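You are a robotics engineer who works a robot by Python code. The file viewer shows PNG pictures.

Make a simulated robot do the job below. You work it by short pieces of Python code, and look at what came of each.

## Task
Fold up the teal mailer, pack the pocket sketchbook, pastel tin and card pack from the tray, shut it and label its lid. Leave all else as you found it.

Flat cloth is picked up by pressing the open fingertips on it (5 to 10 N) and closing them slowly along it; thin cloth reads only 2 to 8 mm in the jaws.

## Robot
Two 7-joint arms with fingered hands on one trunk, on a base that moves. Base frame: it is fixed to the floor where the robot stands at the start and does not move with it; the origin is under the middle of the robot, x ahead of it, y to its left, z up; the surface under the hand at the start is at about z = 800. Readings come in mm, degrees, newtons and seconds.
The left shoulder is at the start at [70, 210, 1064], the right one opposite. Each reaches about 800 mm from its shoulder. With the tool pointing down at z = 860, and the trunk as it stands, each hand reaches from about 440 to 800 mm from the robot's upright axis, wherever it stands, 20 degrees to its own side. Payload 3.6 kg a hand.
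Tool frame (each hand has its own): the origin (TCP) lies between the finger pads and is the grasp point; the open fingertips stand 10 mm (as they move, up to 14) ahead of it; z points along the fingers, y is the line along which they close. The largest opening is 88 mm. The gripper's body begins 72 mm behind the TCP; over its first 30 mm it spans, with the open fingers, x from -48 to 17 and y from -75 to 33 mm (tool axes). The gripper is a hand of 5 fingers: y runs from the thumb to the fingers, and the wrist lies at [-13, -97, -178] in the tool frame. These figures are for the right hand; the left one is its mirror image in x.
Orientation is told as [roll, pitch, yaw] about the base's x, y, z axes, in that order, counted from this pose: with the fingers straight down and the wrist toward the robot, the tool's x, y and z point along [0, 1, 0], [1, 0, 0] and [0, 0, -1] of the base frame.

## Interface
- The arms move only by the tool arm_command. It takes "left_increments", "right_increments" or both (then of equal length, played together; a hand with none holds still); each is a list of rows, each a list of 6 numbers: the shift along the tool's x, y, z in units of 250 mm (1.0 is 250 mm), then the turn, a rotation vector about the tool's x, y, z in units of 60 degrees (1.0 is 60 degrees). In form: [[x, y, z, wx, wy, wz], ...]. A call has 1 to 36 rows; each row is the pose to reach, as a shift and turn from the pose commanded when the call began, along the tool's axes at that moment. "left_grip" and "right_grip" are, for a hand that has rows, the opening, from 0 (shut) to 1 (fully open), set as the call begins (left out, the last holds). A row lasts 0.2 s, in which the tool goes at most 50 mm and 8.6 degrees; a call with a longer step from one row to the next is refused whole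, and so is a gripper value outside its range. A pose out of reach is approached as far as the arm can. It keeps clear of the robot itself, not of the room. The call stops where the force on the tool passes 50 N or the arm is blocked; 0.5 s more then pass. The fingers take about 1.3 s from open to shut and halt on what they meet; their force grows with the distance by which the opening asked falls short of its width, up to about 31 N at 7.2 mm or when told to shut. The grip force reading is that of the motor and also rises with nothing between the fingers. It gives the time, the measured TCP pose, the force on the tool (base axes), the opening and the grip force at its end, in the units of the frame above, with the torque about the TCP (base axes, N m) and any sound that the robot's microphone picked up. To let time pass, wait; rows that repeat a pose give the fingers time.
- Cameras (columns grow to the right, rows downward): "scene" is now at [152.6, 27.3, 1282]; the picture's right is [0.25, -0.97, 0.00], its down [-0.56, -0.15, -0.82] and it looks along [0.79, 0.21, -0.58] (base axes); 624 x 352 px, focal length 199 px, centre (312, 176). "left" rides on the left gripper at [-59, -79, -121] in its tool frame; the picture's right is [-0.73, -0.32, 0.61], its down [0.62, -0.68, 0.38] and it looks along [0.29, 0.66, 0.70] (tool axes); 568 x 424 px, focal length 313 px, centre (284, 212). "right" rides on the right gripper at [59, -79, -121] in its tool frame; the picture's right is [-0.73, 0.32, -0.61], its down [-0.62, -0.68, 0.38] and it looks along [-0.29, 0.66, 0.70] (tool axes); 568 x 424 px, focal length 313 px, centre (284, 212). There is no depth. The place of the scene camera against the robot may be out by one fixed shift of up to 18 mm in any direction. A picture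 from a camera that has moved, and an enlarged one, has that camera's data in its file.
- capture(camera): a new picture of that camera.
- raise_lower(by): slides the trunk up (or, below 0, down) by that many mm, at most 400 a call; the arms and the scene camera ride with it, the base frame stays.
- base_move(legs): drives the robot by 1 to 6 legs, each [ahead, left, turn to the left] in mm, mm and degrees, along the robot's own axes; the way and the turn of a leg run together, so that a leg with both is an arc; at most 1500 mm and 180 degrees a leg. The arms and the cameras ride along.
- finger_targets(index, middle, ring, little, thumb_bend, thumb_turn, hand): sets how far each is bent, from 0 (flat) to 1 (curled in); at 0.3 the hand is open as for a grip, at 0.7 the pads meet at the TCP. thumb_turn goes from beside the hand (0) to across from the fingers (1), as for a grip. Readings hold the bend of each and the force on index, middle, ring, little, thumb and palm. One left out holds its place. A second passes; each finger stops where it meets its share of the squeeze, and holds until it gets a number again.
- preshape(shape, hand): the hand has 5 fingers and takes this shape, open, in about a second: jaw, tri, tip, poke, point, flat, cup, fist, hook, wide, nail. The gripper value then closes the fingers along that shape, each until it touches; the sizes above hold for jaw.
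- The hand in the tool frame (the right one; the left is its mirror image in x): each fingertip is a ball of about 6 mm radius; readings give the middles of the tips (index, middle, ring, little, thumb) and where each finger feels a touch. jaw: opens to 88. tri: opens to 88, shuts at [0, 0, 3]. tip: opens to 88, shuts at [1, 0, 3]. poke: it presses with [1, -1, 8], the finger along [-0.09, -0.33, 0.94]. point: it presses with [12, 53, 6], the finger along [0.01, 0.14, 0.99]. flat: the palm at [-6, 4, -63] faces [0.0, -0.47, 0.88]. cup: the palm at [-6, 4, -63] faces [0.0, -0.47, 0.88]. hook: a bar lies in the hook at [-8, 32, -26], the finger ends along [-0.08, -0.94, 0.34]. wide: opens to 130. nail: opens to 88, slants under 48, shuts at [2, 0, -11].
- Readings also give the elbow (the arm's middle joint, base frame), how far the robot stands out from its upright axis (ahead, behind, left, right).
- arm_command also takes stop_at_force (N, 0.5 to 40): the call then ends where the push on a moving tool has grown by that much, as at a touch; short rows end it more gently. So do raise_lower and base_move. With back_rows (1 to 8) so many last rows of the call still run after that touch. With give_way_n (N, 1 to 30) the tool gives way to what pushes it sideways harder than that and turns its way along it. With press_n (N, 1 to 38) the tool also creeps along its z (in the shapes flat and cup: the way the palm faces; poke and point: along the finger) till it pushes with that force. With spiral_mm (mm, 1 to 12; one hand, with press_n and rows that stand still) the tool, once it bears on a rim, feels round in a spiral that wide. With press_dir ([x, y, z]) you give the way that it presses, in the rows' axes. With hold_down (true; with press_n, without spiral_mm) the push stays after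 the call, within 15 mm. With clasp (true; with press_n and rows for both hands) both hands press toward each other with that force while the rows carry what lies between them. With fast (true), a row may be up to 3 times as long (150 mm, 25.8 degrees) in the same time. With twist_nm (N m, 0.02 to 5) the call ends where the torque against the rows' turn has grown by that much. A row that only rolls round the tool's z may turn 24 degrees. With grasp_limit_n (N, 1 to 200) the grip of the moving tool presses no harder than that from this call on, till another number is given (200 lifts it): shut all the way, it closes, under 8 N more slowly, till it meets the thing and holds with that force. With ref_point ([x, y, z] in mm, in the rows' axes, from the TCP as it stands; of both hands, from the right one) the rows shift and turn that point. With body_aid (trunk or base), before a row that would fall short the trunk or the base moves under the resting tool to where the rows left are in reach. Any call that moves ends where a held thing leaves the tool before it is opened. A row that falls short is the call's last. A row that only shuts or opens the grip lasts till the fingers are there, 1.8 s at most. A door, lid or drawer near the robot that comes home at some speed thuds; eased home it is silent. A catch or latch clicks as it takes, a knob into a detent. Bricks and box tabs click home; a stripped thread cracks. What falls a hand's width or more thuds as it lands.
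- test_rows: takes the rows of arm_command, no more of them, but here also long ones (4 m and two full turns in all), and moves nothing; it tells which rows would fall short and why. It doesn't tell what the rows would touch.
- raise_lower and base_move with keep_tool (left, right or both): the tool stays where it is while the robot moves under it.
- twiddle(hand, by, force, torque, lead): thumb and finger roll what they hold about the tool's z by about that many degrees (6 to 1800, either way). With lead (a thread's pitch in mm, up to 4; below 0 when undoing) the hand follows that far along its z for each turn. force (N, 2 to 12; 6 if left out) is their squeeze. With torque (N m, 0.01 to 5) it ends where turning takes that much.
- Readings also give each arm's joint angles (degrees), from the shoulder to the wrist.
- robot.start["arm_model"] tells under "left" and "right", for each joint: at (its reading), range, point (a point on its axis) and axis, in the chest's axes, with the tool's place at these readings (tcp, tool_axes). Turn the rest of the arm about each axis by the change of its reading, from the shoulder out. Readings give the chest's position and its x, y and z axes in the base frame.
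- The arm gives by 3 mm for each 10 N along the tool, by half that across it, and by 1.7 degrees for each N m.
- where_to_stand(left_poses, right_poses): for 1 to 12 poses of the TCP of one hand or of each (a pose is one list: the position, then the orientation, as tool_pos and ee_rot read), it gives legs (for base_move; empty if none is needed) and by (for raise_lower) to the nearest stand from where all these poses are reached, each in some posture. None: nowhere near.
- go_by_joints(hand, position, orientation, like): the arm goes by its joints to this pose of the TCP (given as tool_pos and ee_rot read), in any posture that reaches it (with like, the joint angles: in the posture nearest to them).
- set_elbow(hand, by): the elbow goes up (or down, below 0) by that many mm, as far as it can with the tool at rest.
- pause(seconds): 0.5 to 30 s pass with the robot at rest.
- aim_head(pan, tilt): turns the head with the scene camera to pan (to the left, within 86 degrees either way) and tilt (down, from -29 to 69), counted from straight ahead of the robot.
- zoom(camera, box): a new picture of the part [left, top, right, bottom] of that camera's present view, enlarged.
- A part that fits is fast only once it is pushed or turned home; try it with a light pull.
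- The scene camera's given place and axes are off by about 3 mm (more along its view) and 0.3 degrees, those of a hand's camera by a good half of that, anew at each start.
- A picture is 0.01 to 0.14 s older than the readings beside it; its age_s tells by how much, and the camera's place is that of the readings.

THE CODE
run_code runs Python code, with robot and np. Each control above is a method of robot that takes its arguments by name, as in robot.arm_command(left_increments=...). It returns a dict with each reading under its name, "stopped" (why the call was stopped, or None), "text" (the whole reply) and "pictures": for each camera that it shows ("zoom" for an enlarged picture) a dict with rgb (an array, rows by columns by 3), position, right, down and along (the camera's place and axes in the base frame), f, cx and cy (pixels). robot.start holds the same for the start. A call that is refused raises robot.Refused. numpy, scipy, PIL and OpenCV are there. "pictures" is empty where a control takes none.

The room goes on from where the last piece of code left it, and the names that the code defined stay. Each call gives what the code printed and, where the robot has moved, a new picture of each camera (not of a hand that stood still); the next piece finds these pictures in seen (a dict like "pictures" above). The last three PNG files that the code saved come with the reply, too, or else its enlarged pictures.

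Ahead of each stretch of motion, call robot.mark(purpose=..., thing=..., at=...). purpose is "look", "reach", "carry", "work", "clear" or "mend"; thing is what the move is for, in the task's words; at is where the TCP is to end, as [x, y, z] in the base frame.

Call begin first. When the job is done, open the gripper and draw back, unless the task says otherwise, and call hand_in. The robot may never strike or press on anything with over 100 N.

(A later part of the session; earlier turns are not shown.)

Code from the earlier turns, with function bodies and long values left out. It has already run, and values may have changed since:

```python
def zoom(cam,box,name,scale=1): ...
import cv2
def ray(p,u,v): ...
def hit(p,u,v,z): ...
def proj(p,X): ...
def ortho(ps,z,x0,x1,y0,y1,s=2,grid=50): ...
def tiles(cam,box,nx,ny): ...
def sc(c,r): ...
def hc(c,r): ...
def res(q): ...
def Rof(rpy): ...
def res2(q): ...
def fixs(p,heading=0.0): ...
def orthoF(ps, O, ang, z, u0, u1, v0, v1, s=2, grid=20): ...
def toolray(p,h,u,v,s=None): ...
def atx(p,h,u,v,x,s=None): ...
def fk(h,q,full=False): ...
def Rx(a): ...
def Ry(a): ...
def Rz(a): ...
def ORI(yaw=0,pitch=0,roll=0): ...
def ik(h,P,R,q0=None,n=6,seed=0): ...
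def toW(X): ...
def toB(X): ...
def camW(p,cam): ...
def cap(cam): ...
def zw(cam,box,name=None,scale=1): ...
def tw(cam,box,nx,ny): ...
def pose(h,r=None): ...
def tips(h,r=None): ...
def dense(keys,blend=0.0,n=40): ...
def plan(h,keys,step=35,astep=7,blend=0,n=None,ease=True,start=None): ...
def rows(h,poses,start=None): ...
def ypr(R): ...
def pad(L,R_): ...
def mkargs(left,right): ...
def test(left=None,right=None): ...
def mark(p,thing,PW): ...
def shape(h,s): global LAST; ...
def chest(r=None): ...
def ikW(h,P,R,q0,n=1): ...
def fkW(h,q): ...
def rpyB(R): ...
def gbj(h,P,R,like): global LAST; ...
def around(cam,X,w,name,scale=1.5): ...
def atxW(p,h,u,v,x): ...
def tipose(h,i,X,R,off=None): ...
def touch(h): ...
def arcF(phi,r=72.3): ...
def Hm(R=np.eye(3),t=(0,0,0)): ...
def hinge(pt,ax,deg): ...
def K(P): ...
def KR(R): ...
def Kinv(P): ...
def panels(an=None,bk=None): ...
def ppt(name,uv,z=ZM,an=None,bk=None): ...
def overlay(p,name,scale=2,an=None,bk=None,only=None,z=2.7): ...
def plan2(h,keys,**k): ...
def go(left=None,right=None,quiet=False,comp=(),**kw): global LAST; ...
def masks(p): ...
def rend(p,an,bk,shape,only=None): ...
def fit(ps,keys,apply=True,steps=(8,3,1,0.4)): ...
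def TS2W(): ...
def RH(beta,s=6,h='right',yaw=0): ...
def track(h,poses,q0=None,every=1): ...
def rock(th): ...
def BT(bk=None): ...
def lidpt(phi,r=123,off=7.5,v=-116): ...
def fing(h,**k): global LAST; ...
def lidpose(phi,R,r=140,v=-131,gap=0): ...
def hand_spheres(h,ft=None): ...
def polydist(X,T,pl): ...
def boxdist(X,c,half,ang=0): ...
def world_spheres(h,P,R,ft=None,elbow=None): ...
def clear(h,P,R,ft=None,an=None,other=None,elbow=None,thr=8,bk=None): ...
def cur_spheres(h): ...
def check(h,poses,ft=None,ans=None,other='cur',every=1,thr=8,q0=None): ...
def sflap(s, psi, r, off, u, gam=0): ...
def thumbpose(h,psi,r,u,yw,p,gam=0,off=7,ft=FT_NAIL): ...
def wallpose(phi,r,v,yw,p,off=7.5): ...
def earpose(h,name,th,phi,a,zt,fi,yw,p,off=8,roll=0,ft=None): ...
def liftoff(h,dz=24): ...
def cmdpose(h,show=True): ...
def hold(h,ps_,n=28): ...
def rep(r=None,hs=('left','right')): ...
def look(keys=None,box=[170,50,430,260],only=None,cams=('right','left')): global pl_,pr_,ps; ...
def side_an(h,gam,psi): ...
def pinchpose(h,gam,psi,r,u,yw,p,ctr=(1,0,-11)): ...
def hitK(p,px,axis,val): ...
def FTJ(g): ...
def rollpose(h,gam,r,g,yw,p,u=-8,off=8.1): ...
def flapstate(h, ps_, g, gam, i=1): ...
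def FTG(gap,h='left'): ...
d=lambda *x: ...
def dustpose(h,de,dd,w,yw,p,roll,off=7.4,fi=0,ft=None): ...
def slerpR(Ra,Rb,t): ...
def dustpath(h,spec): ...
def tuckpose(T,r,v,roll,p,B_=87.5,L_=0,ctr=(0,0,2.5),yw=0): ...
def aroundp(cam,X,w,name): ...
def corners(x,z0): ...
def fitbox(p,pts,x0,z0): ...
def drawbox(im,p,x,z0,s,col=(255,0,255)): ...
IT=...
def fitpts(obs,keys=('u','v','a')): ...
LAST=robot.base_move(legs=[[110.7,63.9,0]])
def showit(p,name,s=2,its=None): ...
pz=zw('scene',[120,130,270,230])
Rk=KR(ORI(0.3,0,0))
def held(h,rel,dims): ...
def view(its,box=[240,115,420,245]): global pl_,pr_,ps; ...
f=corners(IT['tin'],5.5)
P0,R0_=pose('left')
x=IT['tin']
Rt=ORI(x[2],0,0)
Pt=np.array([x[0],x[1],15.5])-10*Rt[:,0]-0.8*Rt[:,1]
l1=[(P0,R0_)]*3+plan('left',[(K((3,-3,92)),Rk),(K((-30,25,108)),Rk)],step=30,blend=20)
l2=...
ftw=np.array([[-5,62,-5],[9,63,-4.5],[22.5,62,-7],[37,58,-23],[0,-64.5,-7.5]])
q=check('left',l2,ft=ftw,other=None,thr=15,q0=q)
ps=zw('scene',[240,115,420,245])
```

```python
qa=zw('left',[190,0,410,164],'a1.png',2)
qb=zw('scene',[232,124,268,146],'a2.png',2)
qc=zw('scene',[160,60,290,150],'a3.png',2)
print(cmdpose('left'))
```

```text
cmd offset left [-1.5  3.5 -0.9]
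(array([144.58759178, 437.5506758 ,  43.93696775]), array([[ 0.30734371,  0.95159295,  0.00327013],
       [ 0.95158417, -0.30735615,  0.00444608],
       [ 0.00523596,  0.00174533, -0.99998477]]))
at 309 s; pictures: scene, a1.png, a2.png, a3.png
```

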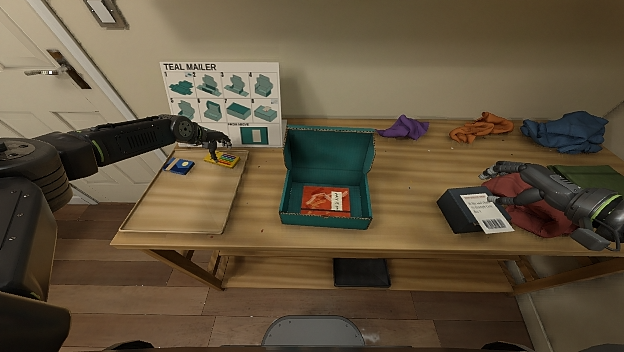

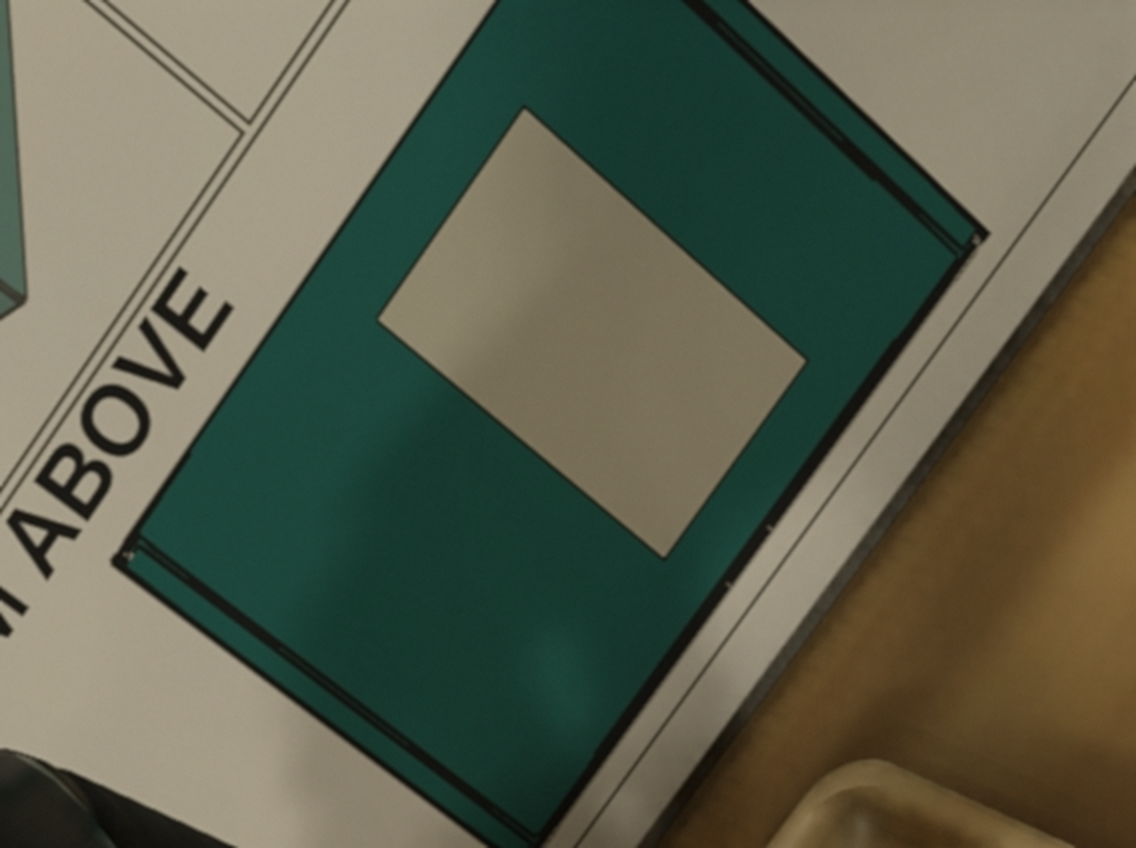

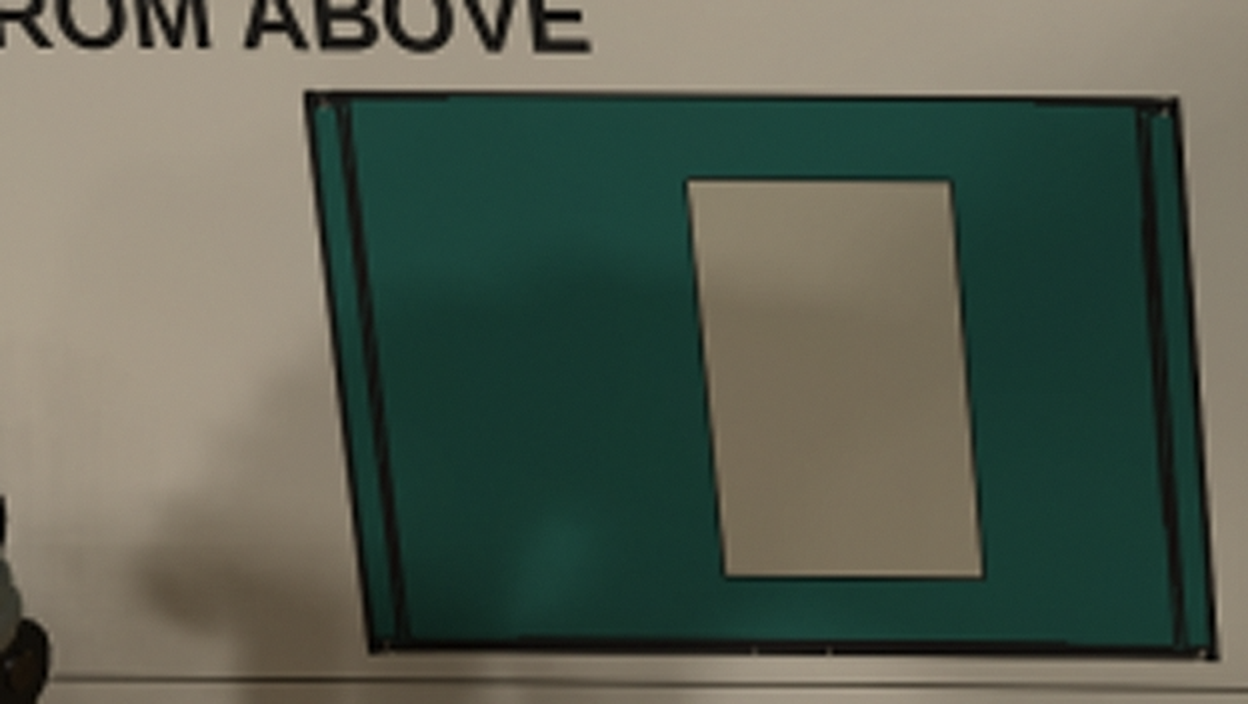

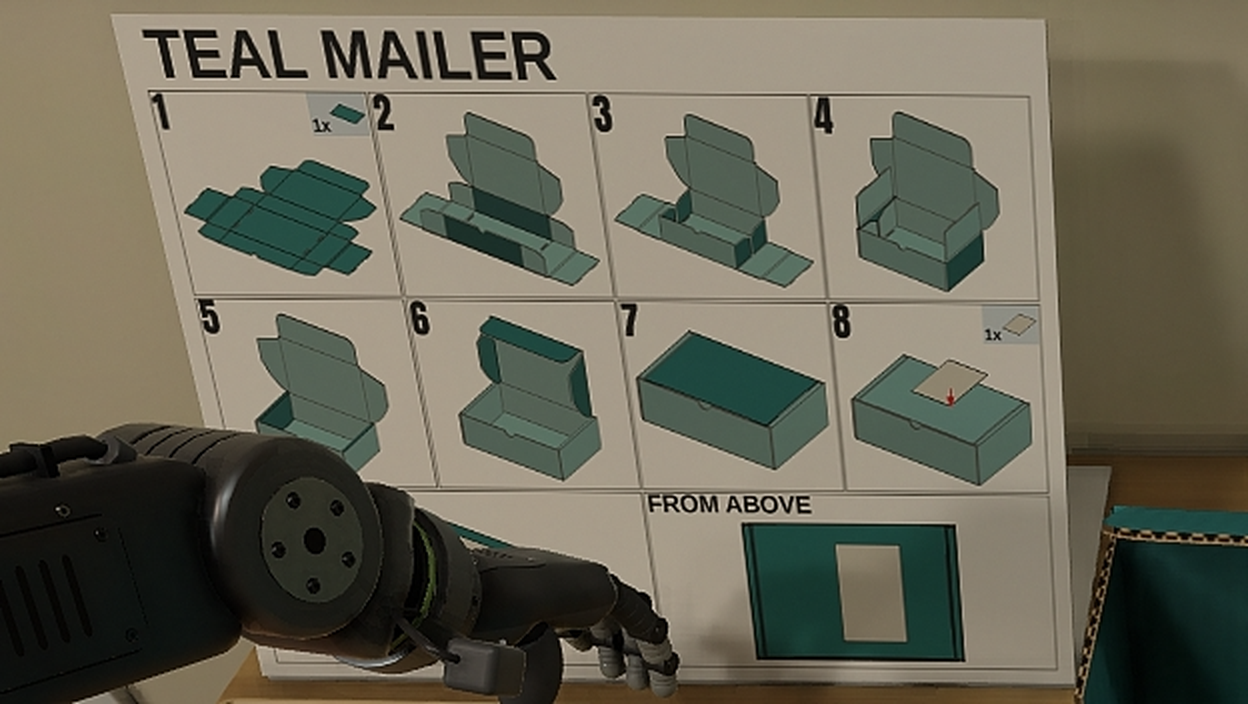

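```python
Hh=cv2.getPerspectiveTransform(np.float32([(308,95),(1177,101),(1216,657),(373,651)]),np.float32([(81,124),(81,-124),(-81,-124),(-81,124)]))
Lc=cv2.perspectiveTransform(np.float32([[(686,179),(951,181),(985,578),(725,576),(754,652),(830,653)]]),Hh)[0]
print(Lc.round(1),Lc[:4].mean(0))
Pc,_=cmdpose('left',False);P0,R0_=pose('left')
Pt[2]=15.7
l3=plan('left',[(Pt+[0,0,12],Rt),(Pt,Rt)],step=12)
mark('reach','pastel tin',Pt)
go(left=l3,comp=['left'])
print(tips('left').round(1));cmdpose('left')
showit(cap('left'),'a1.png');showit(zw('scene',[170,125,270,190]),'a2.png')
```

```text
[[ 57.9  18.4]
 [ 57.8 -57.6]
 [-57.9 -57.9]
 [-57.8  18.2]
 [-80.5  11.8]
 [-80.6 -10.5]] [ 1.3940811e-02 -1.9740143e+01]
cmd offset left [-1.5  3.5 -0.9]
t 310.1 stopped: None
  left P [143.7 436.1  15. ] ypr [-17.9   0.2  -0.3] F [-0.5  0.4  0.2] gap 61.3 ff [0.0, 0.0, 0.0, 0.0, 0.0, 0.0] q [  82   45 -111   60  106  -27  -10]
[[177.2 418.7  11.5]
 [181.  432.9  12.2]
 [185.1 447.3  15.6]
 [191.3 458.5  26.6]
 [107.7 447.7  13. ]]
cmd offset left [-1.   2.4  1. ]
at 310 s; pictures: scene, left, a1.png, a2.png
```

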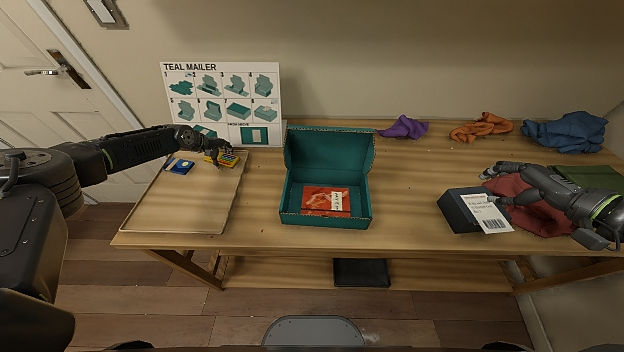

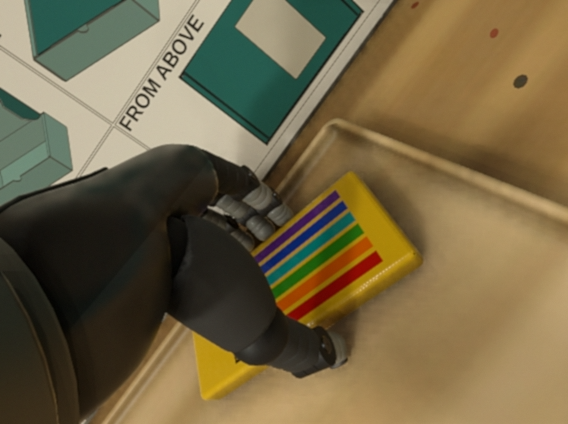

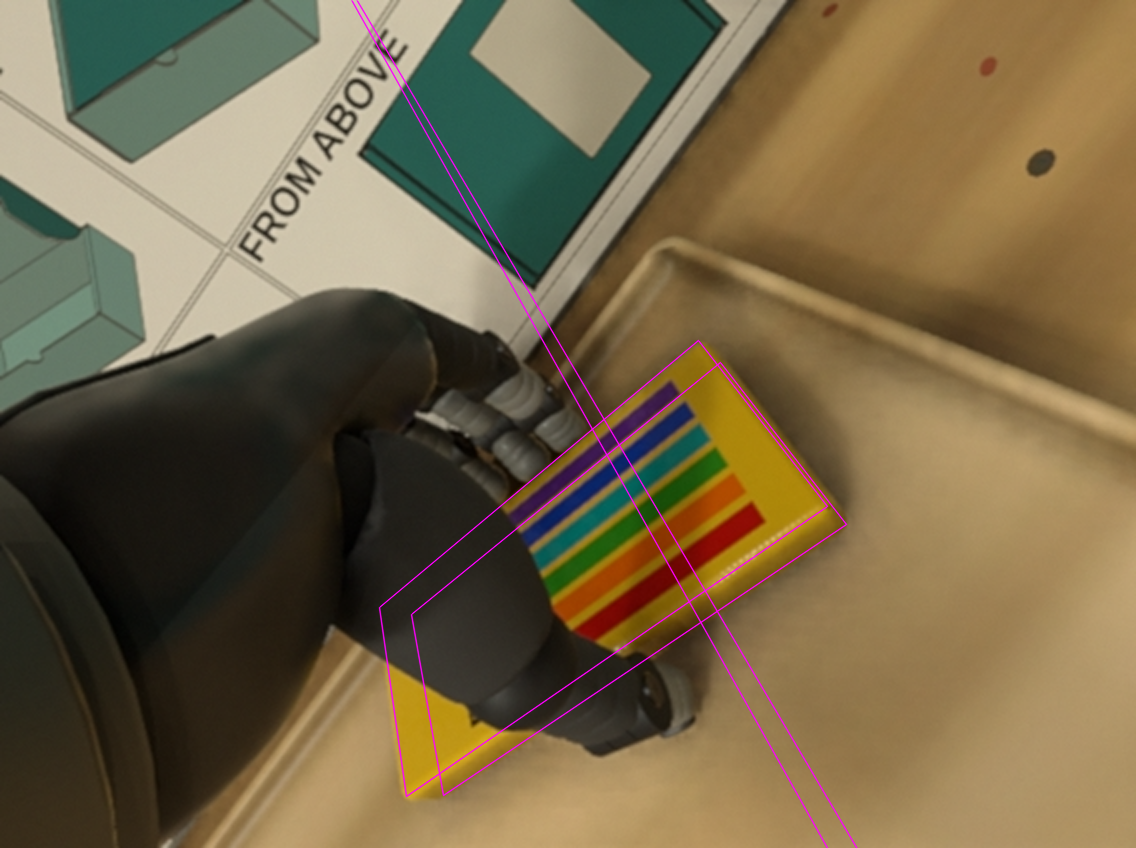

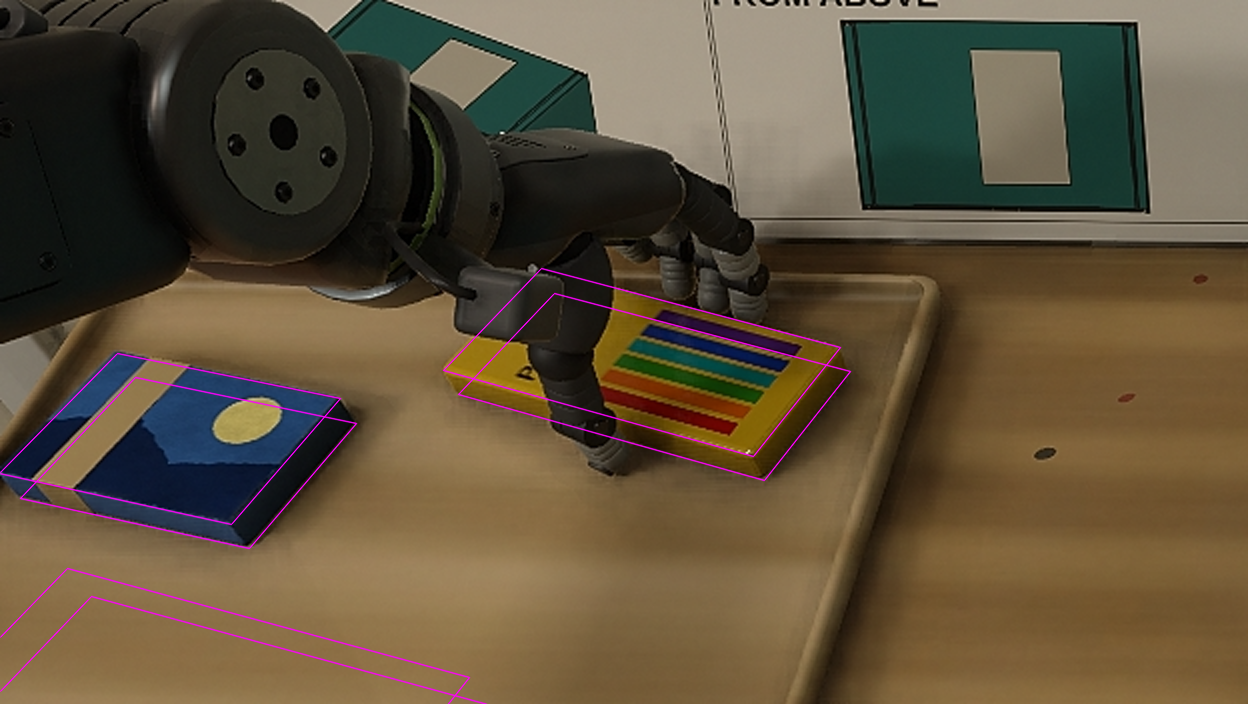

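```python
LBL=(0,-19.7)
P0,R0_=pose('left')
go(left=[(P0,R0_)]*4,left_grip=0.25,grasp_limit_n=14)
print(LAST['left_fingertips'],LAST['left_finger_force'],LAST.get('left_touch'))
P0,R0_=pose('left');c=np.array([*IT['tin'][:2],5.5]);relt=(*(R0_.T@(c-P0)),IT['tin'][2]-ypr(R0_)[0]);print(np.round(relt,1))
Rk=KR(ORI(-relt[3],0,0))
tg=K((2.6,-2.6,0))-Rk@np.array([relt[0],relt[1],0]);tgk=Kinv(tg);print(tgk)
keys=[(P0+[-4,0,35],R0_),((70,400,98),R0_),(K((-36,225,106)),slerpR(R0_,Rk,0.8)),(K((-38,60,106)),Rk),(K((tgk[0],tgk[1],84)),Rk),(K((tgk[0],tgk[1],38)),Rk)]
l4=[(P0+[0,0,7],R0_)]+plan('left',keys,step=38,astep=6,blend=25)
check('left',l4,thr=15);test(left=l4)
for P,R in l4:
    c=Kinv(P+R@np.array(relt[:3]));print(c.round(0),end=' ')
```

```text
t 311.4 stopped: None
  left P [143.4 436.1  15.1] ypr [-17.9   0.1  -0.3] F [ 0.3  0.2 -0.1] gap 49.8 ff [7.3, 4.1, 1.9, 0.0, 13.3, 0.0] q [  82   46 -111   60  105  -27  -10]
[[-5.1, 30.9, 3.5], [9.3, 30.3, 2.5], [23.3, 31.5, 0.0], [36.3, 28.2, -9.9], [-1.0, -30.8, 3.0]] 13.8 [[-4.5, 28.3, 2.4], [9.0, 26.9, 2.7], [22.9, 26.6, 0.3], None, [-1.2, -26.7, 3.3]]
[12.1 -0.5  9.5 -0.1]
[  3.09214713 -14.64924986   0.        ]
0 [143. 436.  22.] q [ 68  46 -83  60  87 -38  -8]  ['table-tip4 12', 'table-tip0 13', 'table-tip1 14', 'tray-tip4 -2', 'tray-tip0 -1', 'tray-tip1 -0']
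1 [141. 436.  35.] q [ 62  47 -69  62  78 -44  -8]  ['tray-tip4 11', 'tray-tip0 11', 'tray-tip1 12']
2 [121. 427.  63.] q [ 65  53 -73  73  76 -46   1]  []
3 [ 94. 413.  81.] q [ 68  58 -76  85  73 -47  10]  []
4 [ 66. 396.  96.] q [ 70  62 -79  95  68 -48  20]  []
5 [ 38. 374. 100.] q [ 71  65 -82 105  61 -50  32]  []
6 [ 11. 351. 102.] q [ 73  66 -85 114  54 -54  45]  []
7 [-17. 328. 103.] q [ 77  66 -91 122  48 -58  56]  []
8 [-44. 304. 105.] q [ 82  65 -98 129  43 -63  68]  []
9 [-58. 272. 106.] q [  90   59 -107  132   41  -66   80]  []
10 [-61. 236. 106.] q [  97   50 -115  132   41  -68   90]  []
11 [-64. 200. 106.] q [ 103   40 -121  131   42  -68  101]  []
12 [-67. 164. 106.] q [ 107   29 -124  128   45  -67  110]  []
13 [-66. 129. 104.] q [ 109   20 -125  125   49  -67  115]  []
14 [-53.  96.  96.] q [ 107   14 -124  118   51  -66  115]  []
15 [-38.  65.  86.] q [ 104    9 -122  110   52  -66  113]  []
16 [-33.  53.  54.] q [  97    7 -121  105   48  -67  112]  []
17 [-33.  53.  38.] q [  93    7 -121  104   45  -67  111]  []
TEST every row is in reach
left fingertips at the last pose, as now bent (base frame): [[634.0, 236.0, 835.0], [638.0, 249.0, 835.0], [643.0, 262.0, 838.0], [644.0, 275.0, 848.0], [576.0, 259.0, 835.0]]
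[157. 390.  12.] [155. 390.  25.] [136. 380.  53.] [110. 364.  72.] [ 83. 345.  87.] [ 56. 322.  90.] [ 29. 297.  92.] [  2. 272.  94.] [-24. 247.  96.] [-36. 214.  96.] [-37. 178.  96.] [-37. 142.  96.] [-38. 106.  96.] [-35.  71.  95.] [-20.  39.  87.] [-4.  9. 76.] [ 3. -3. 45.] [ 3. -3. 28.]
at 311 s; pictures: scene, left
```

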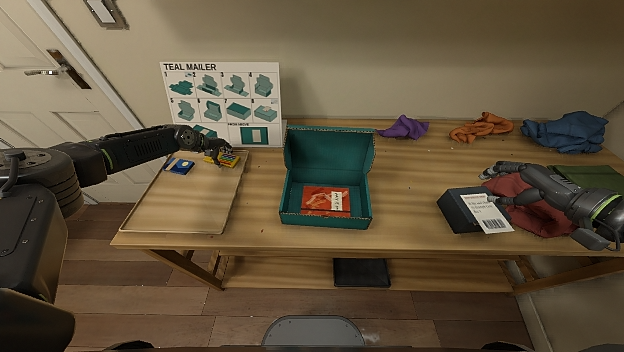

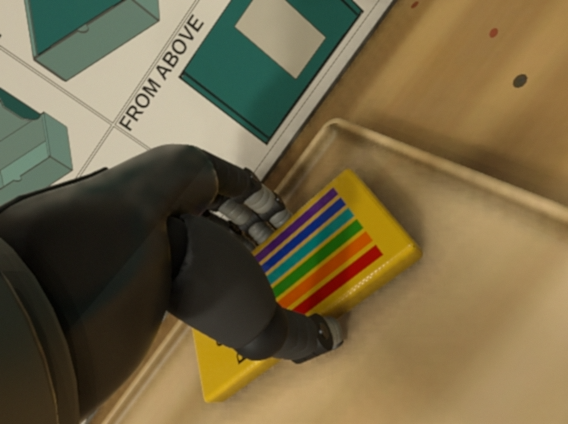

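```python
mark('carry','pastel tin',K((tgk[0],tgk[1],26)))
go(left=l4,comp=['left'])
print(Kinv(pose('left')[0]).round(1),LAST.get('left_touch'))
view([held('left',relt,IT['tin'][3:])])
```

```text
cmd offset left [-1.2  1.9  1. ]
t 316.4 stopped: None
  left P [-33.7  56.   38.1] ypr [-3.6 -0.3  0.1] F [-1.5  0.2 -0.2] gap 47.3 ff [7.1, 4.1, 2.0, 0.1, 13.1, 0.0] q [  92    8 -119  104   44  -69  109]
[  2.2 -12.   38.1] [[-4.6, 28.2, 2.8], [9.0, 27.1, 2.7], [23.7, 27.3, -0.4], None, [0.2, -27.2, 1.5]]
at 316 s; pictures: scene, left, z1.png, z2.png, z3.png
```

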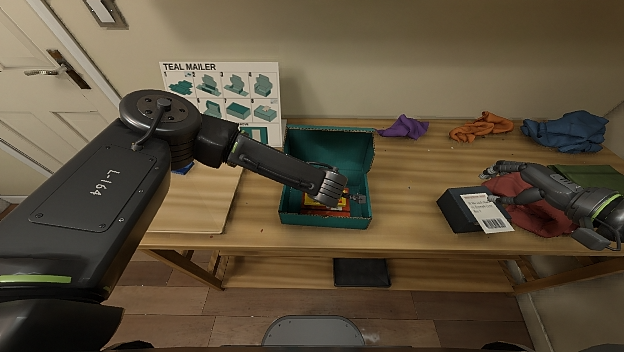

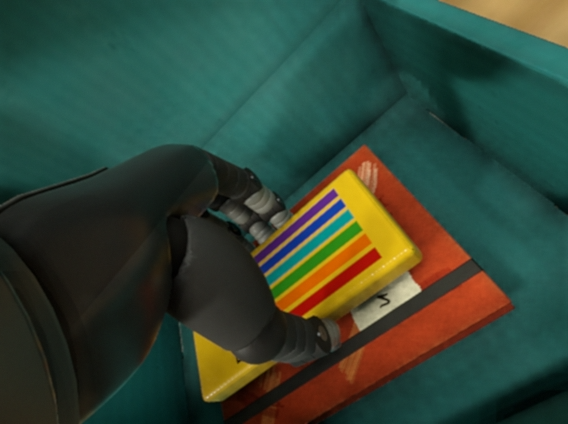

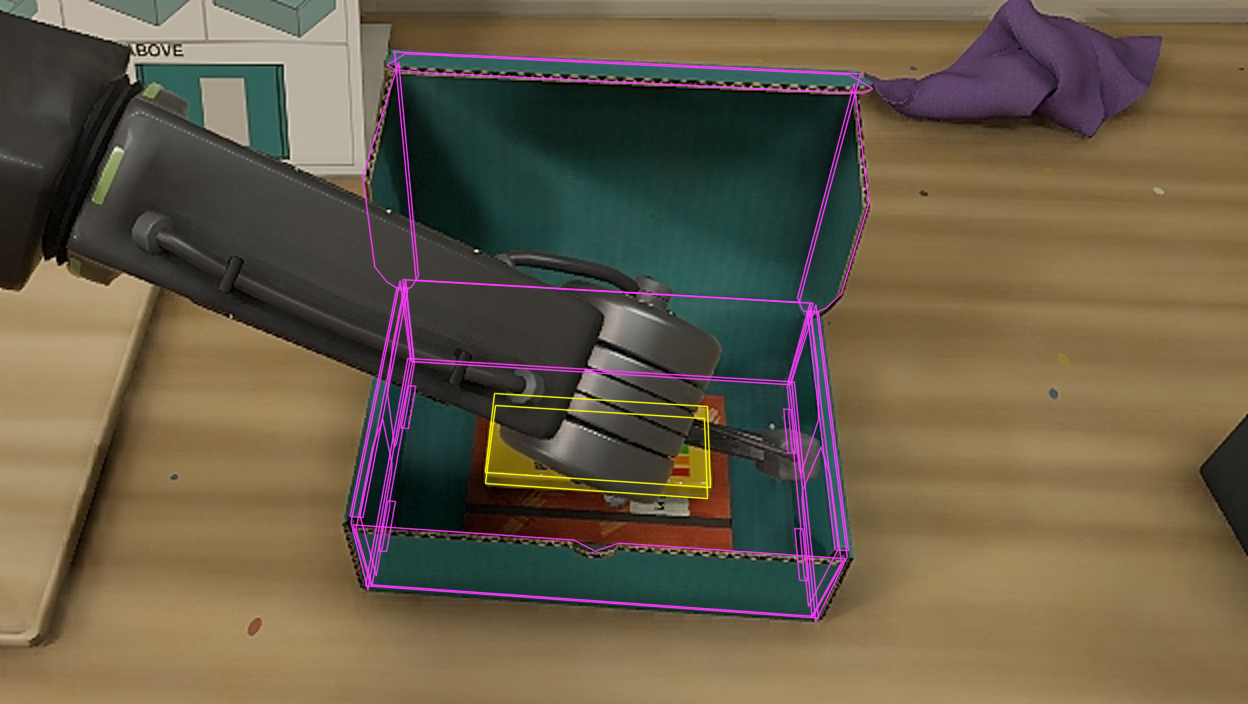

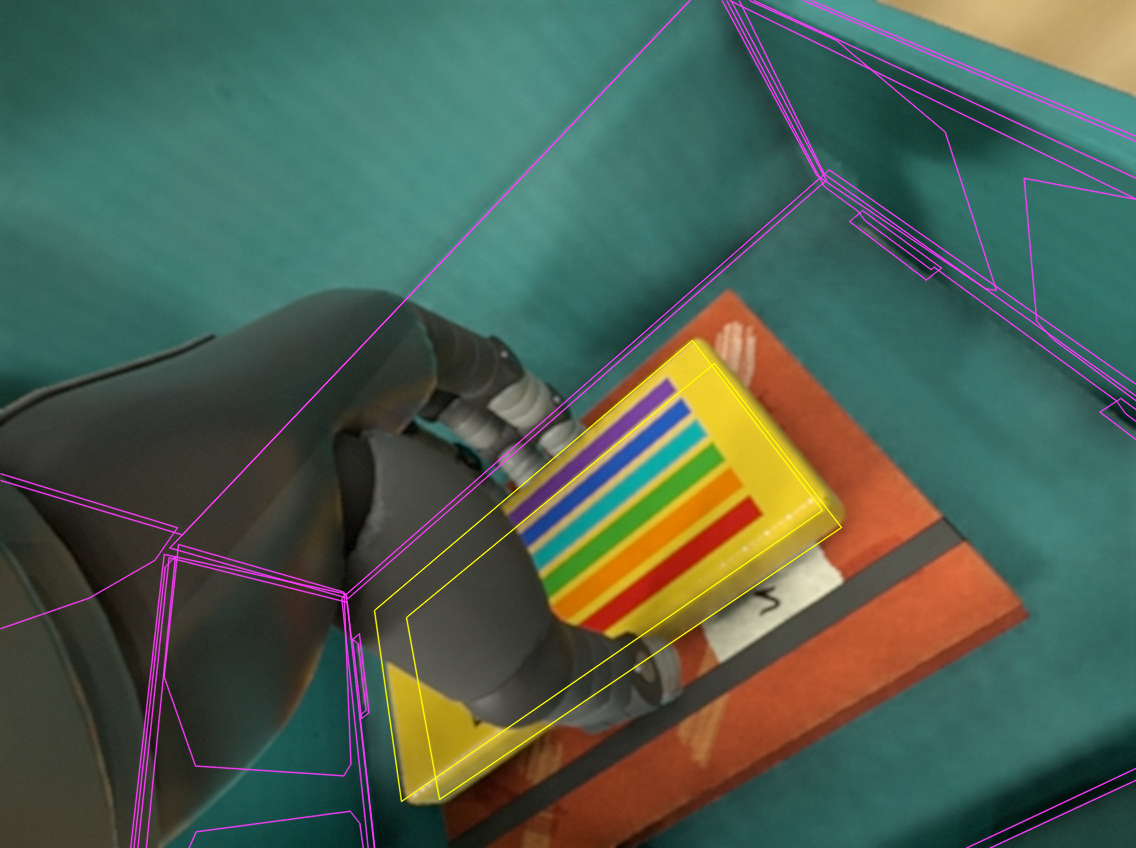

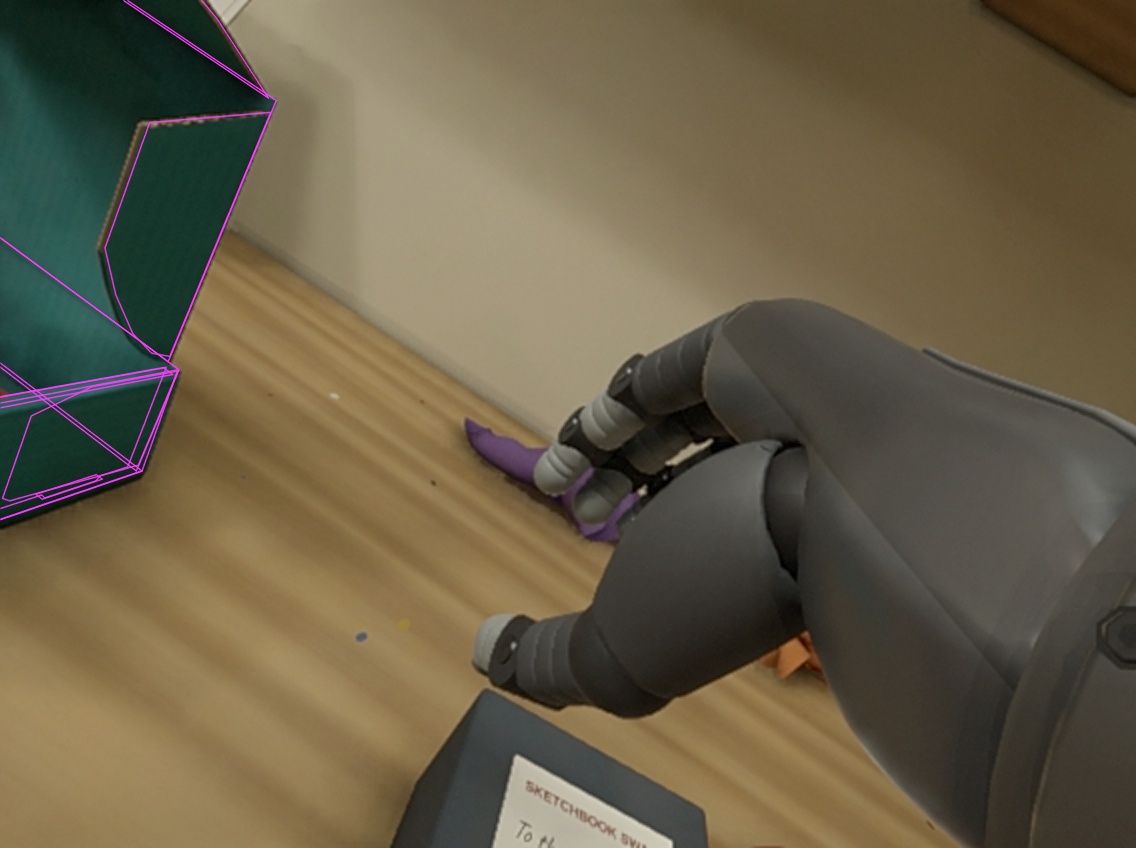

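```python
go(left=[(K((tgk[0],tgk[1],z)),Rk) for z in (33,29,26,23,21)],stop_at_force=3)
print(Kinv(pose('left')[0]).round(1))
P0,R0_=pose('left')
x=IT['card'];Rc=ORI(x[2],0,0);Pcd=np.array([x[0],x[1],15.7])-3*Rc[:,0]
l5=[(P0,R0_)]*3+plan('left',[(K((0,-10,75)),Rk),(K((-36,55,106)),Rk),(K((-34,225,106)),slerpR(Rk,Rc,0.3)),((70,540,75),Rc),(Pcd+[0,0,30],Rc)],step=44,astep=6,blend=30)
check('left',l5,ft=FTG(70,'left'),thr=12);t=test(left=l5+[(Pcd,Rc)]);print(len(l5))
```

```text
t 317.7 stopped: stopped in row 4 (left hand): the force on the tool changed by as much as was asked; the commanded pose now lies on the row's line, as far along as the tool got
  left P [-31.7  52.7  28.3] ypr [-3.5  0.2  0.3] F [ 0.4  0.3 -0.7] gap 47.7 ff [7.1, 4.4, 1.8, 0.0, 13.4, 0.0] q [  90    8 -119  103   43  -69  110]
   > stopped in row 4 (left hand): the force on the tool changed by as much as was asked; the commanded pose now lies on the row's line, as far along as the tool got
[  4.4 -15.2  28.3]
0 [-32.  53.  28.] q [  91    7 -121  102   44  -68  111]  []
1 [-32.  53.  28.] q [  91    7 -121  102   44  -68  111]  []
2 [-32.  53.  28.] q [  91    7 -121  102   44  -68  111]  []
3 [-34.  55.  51.] q [  96    7 -121  105   47  -67  112]  []
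4 [-45.  78.  84.] q [ 104   11 -123  113   50  -66  114]  []
5 [-61. 114. 100.] q [ 108   17 -125  122   49  -66  115]  []
6 [-65. 155. 106.] q [ 107   27 -124  127   46  -67  110]  []
7 [-62. 197. 106.] q [ 103   39 -121  130   43  -68  100]  []
8 [-59. 240. 106.] q [  96   51 -114  131   41  -67   88]  []
9 [-55. 282. 106.] q [  87   61 -104  131   42  -65   76]  []
10 [-41. 322. 103.] q [ 78  68 -93 127  44 -61  64]  []
11 [-22. 359.  98.] q [ 70  71 -85 121  49 -56  52]  []
12 [ -3. 397.  93.] q [ 65  73 -78 114  55 -52  41]  []
13 [ 16. 434.  88.] q [ 61  73 -73 106  62 -48  29]  []
14 [ 35. 472.  84.] q [ 59  72 -70  96  70 -46  16]  []
15 [ 54. 509.  79.] q [ 59  69 -68  85  79 -45   2]  []
16 [ 75. 545.  70.] q [ 59  65 -65  72  87 -46 -12]  []
17 [ 98. 577.  54.] q [ 59  58 -61  55  92 -48 -27]  []
18 [108. 591.  46.] q [ 60  53 -58  45  93 -50 -34]  []
TEST every row is in reach
left fingertips at the last pose, as now bent (base frame): [[904.0, 710.0, 811.0], [911.0, 723.0, 811.0], [918.0, 736.0, 814.0], [921.0, 748.0, 824.0], [852.0, 744.0, 812.0]]
19
at 318 s; pictures: scene, left
```

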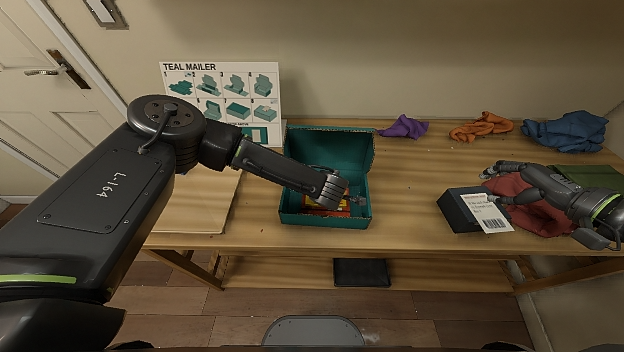

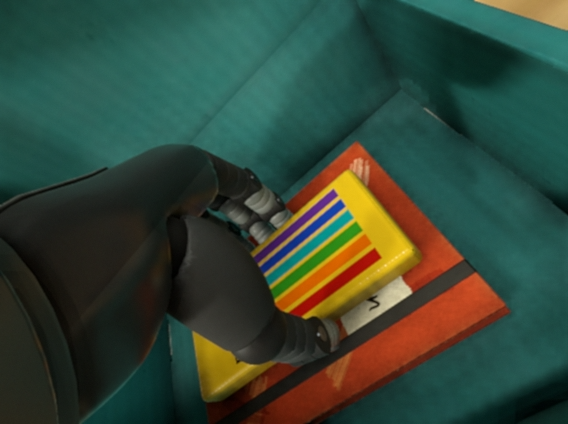

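```python
l5[:3]=[(P0+[0,0,-1.3],R0_)]*3
mark('reach','card pack',Pcd)
go(left=l5,left_grip=0.55,comp=['left']);print(LAST['left_fingertips']);cmdpose('left')
showit(cap('left'),'a1.png',its={'c':(IT['card'],5.5)});showit(zw('scene',[135,125,235,190]),'a2.png',its={'c':(IT['card'],5.5)})
ps=zw('scene',[240,115,420,245]);overlay(ps,'a3.png',2)
```

```text
cmd offset left [-1.7 -1.3  0.5]
t 322.8 stopped: None
  left P [109.9 591.7  41.4] ypr [-13.8  -0.2   0.1] F [-0.6  0.  -0.2] gap 71.3 ff [0.0, 0.0, 0.0, 0.1, 0.0, 0.0] q [  78   54 -103   45  126  -38  -40]
[[-5.0, 41.8, 3.5], [9.0, 41.4, 3.4], [24.3, 41.5, 0.5], [35.1, 41.1, -13.0], [0.1, -42.4, 2.1]]
cmd offset left [ 0.6 -1.5  3. ]
at 323 s; pictures: scene, left, a1.png, a2.png, a3.png
```

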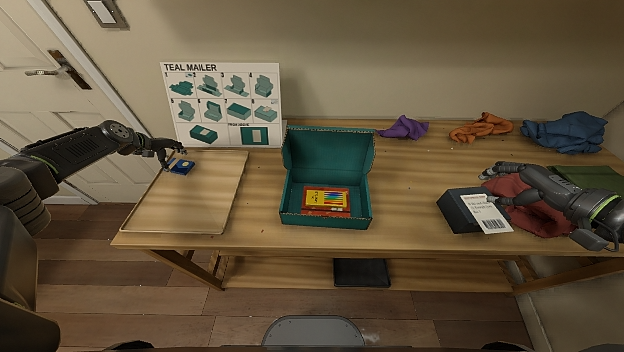

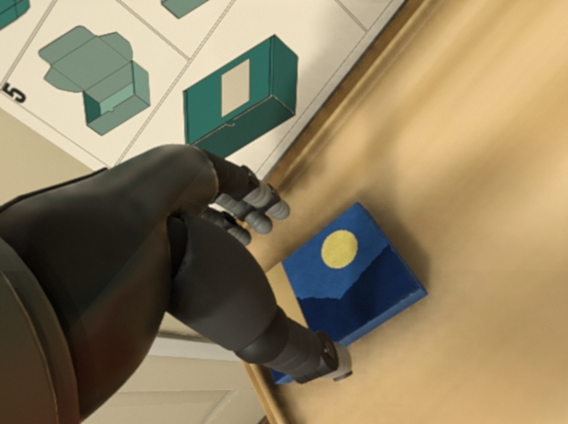

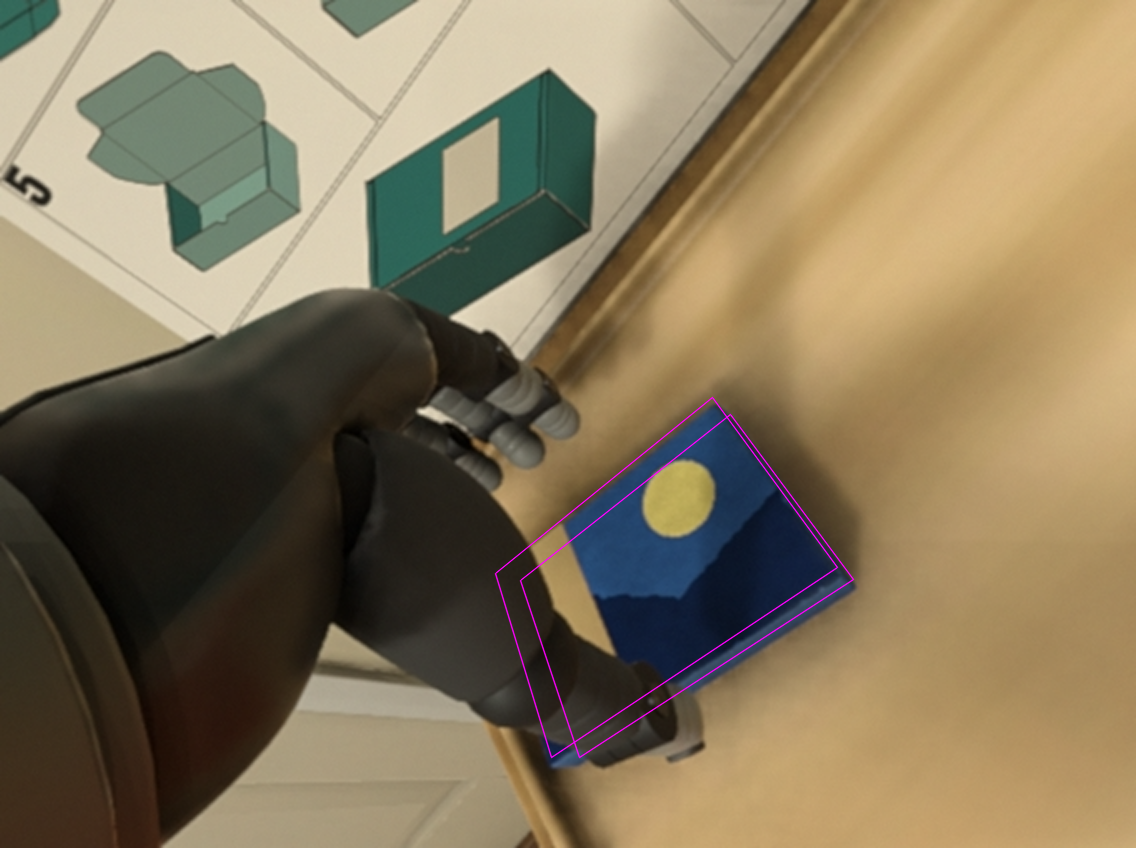

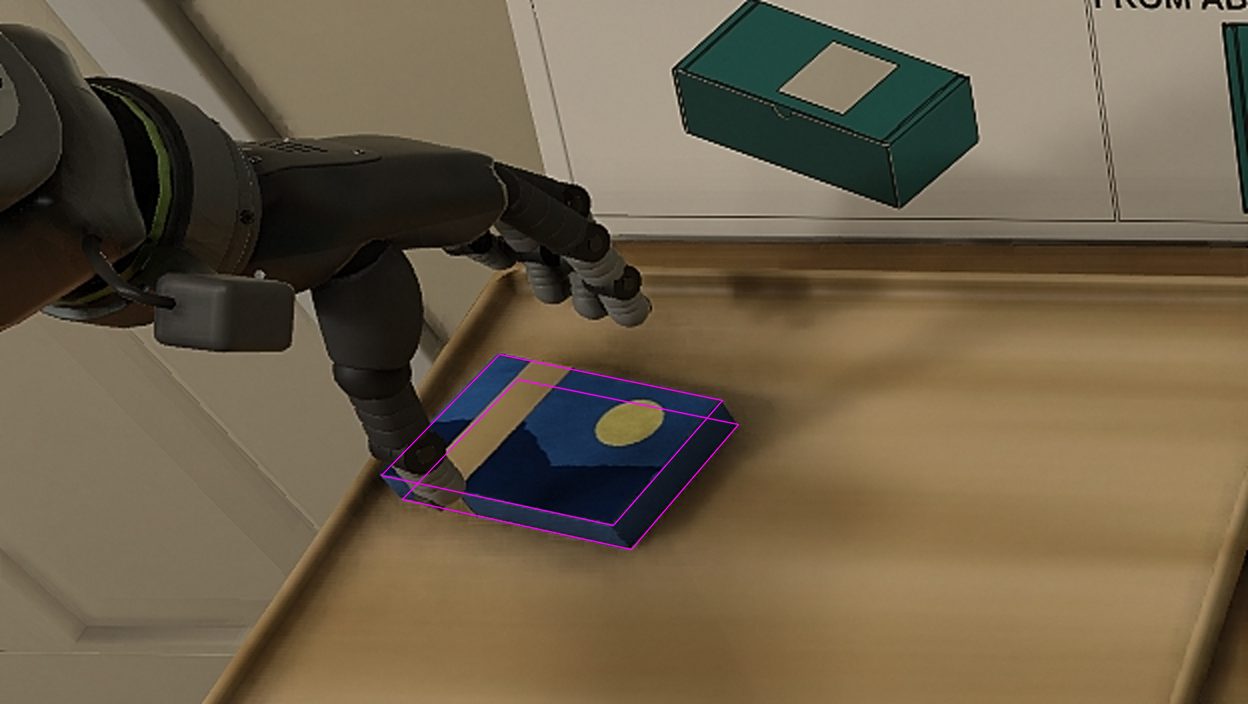

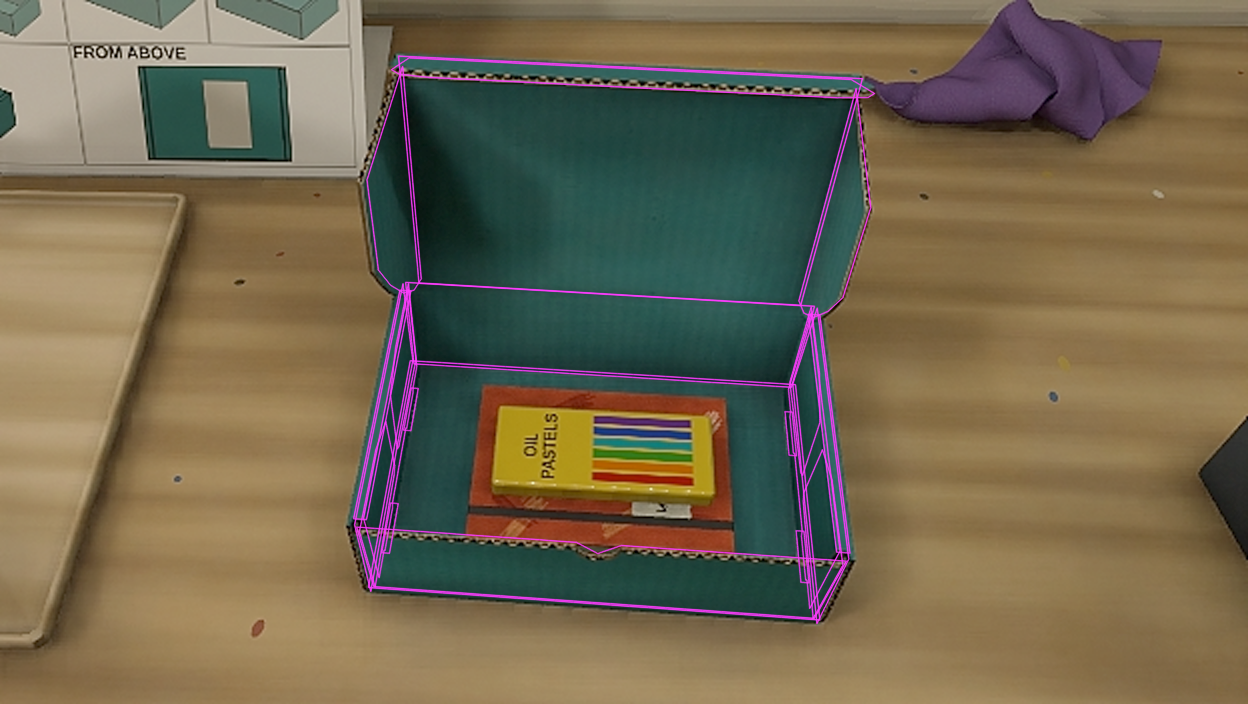

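```python
Pcd=np.array([107.5,590.8,15.6])
l6=plan('left',[(Pcd,Rc)],step=12)
go(left=l6);print(tips('left').round(1))
P0,R0_=pose('left')
if abs(P0[2]-15.6)<2 and np.linalg.norm(LAST['left_wrist_force'])<3:
    go(left=[(P0,R0_)]*4,left_grip=0.28,grasp_limit_n=12)
    print(LAST['left_fingertips'],LAST['left_finger_force'],LAST.get('left_touch'))
showit(cap('left'),'a1.png',its={'c':(IT['card'],5.5)})
P0,R0_=pose('left');c=np.array([*IT['card'][:2],5.5]);relc=(*(R0_.T@(c-P0)),IT['card'][2]-ypr(R0_)[0]);print(np.round(relc,1))
```

```text
t 323.9 stopped: None
  left P [108.5 587.7  18.7] ypr [-13.2  -0.   -0.5] F [-0.  -0.3 -0.6] gap 71.3 ff [0.1, 0.0, 0.0, 0.1, 0.0, 0.0] q [  74   53 -100   43  127  -36  -42]
[[148.1 573.3  15.2]
 [150.9 587.   15.2]
 [154.5 601.9  18. ]
 [156.6 612.6  31.4]
 [ 67.2 597.5  16.6]]
[ 5.8 -1.1 13.2 -0.3]
at 324 s; pictures: scene, left, a1.png
```

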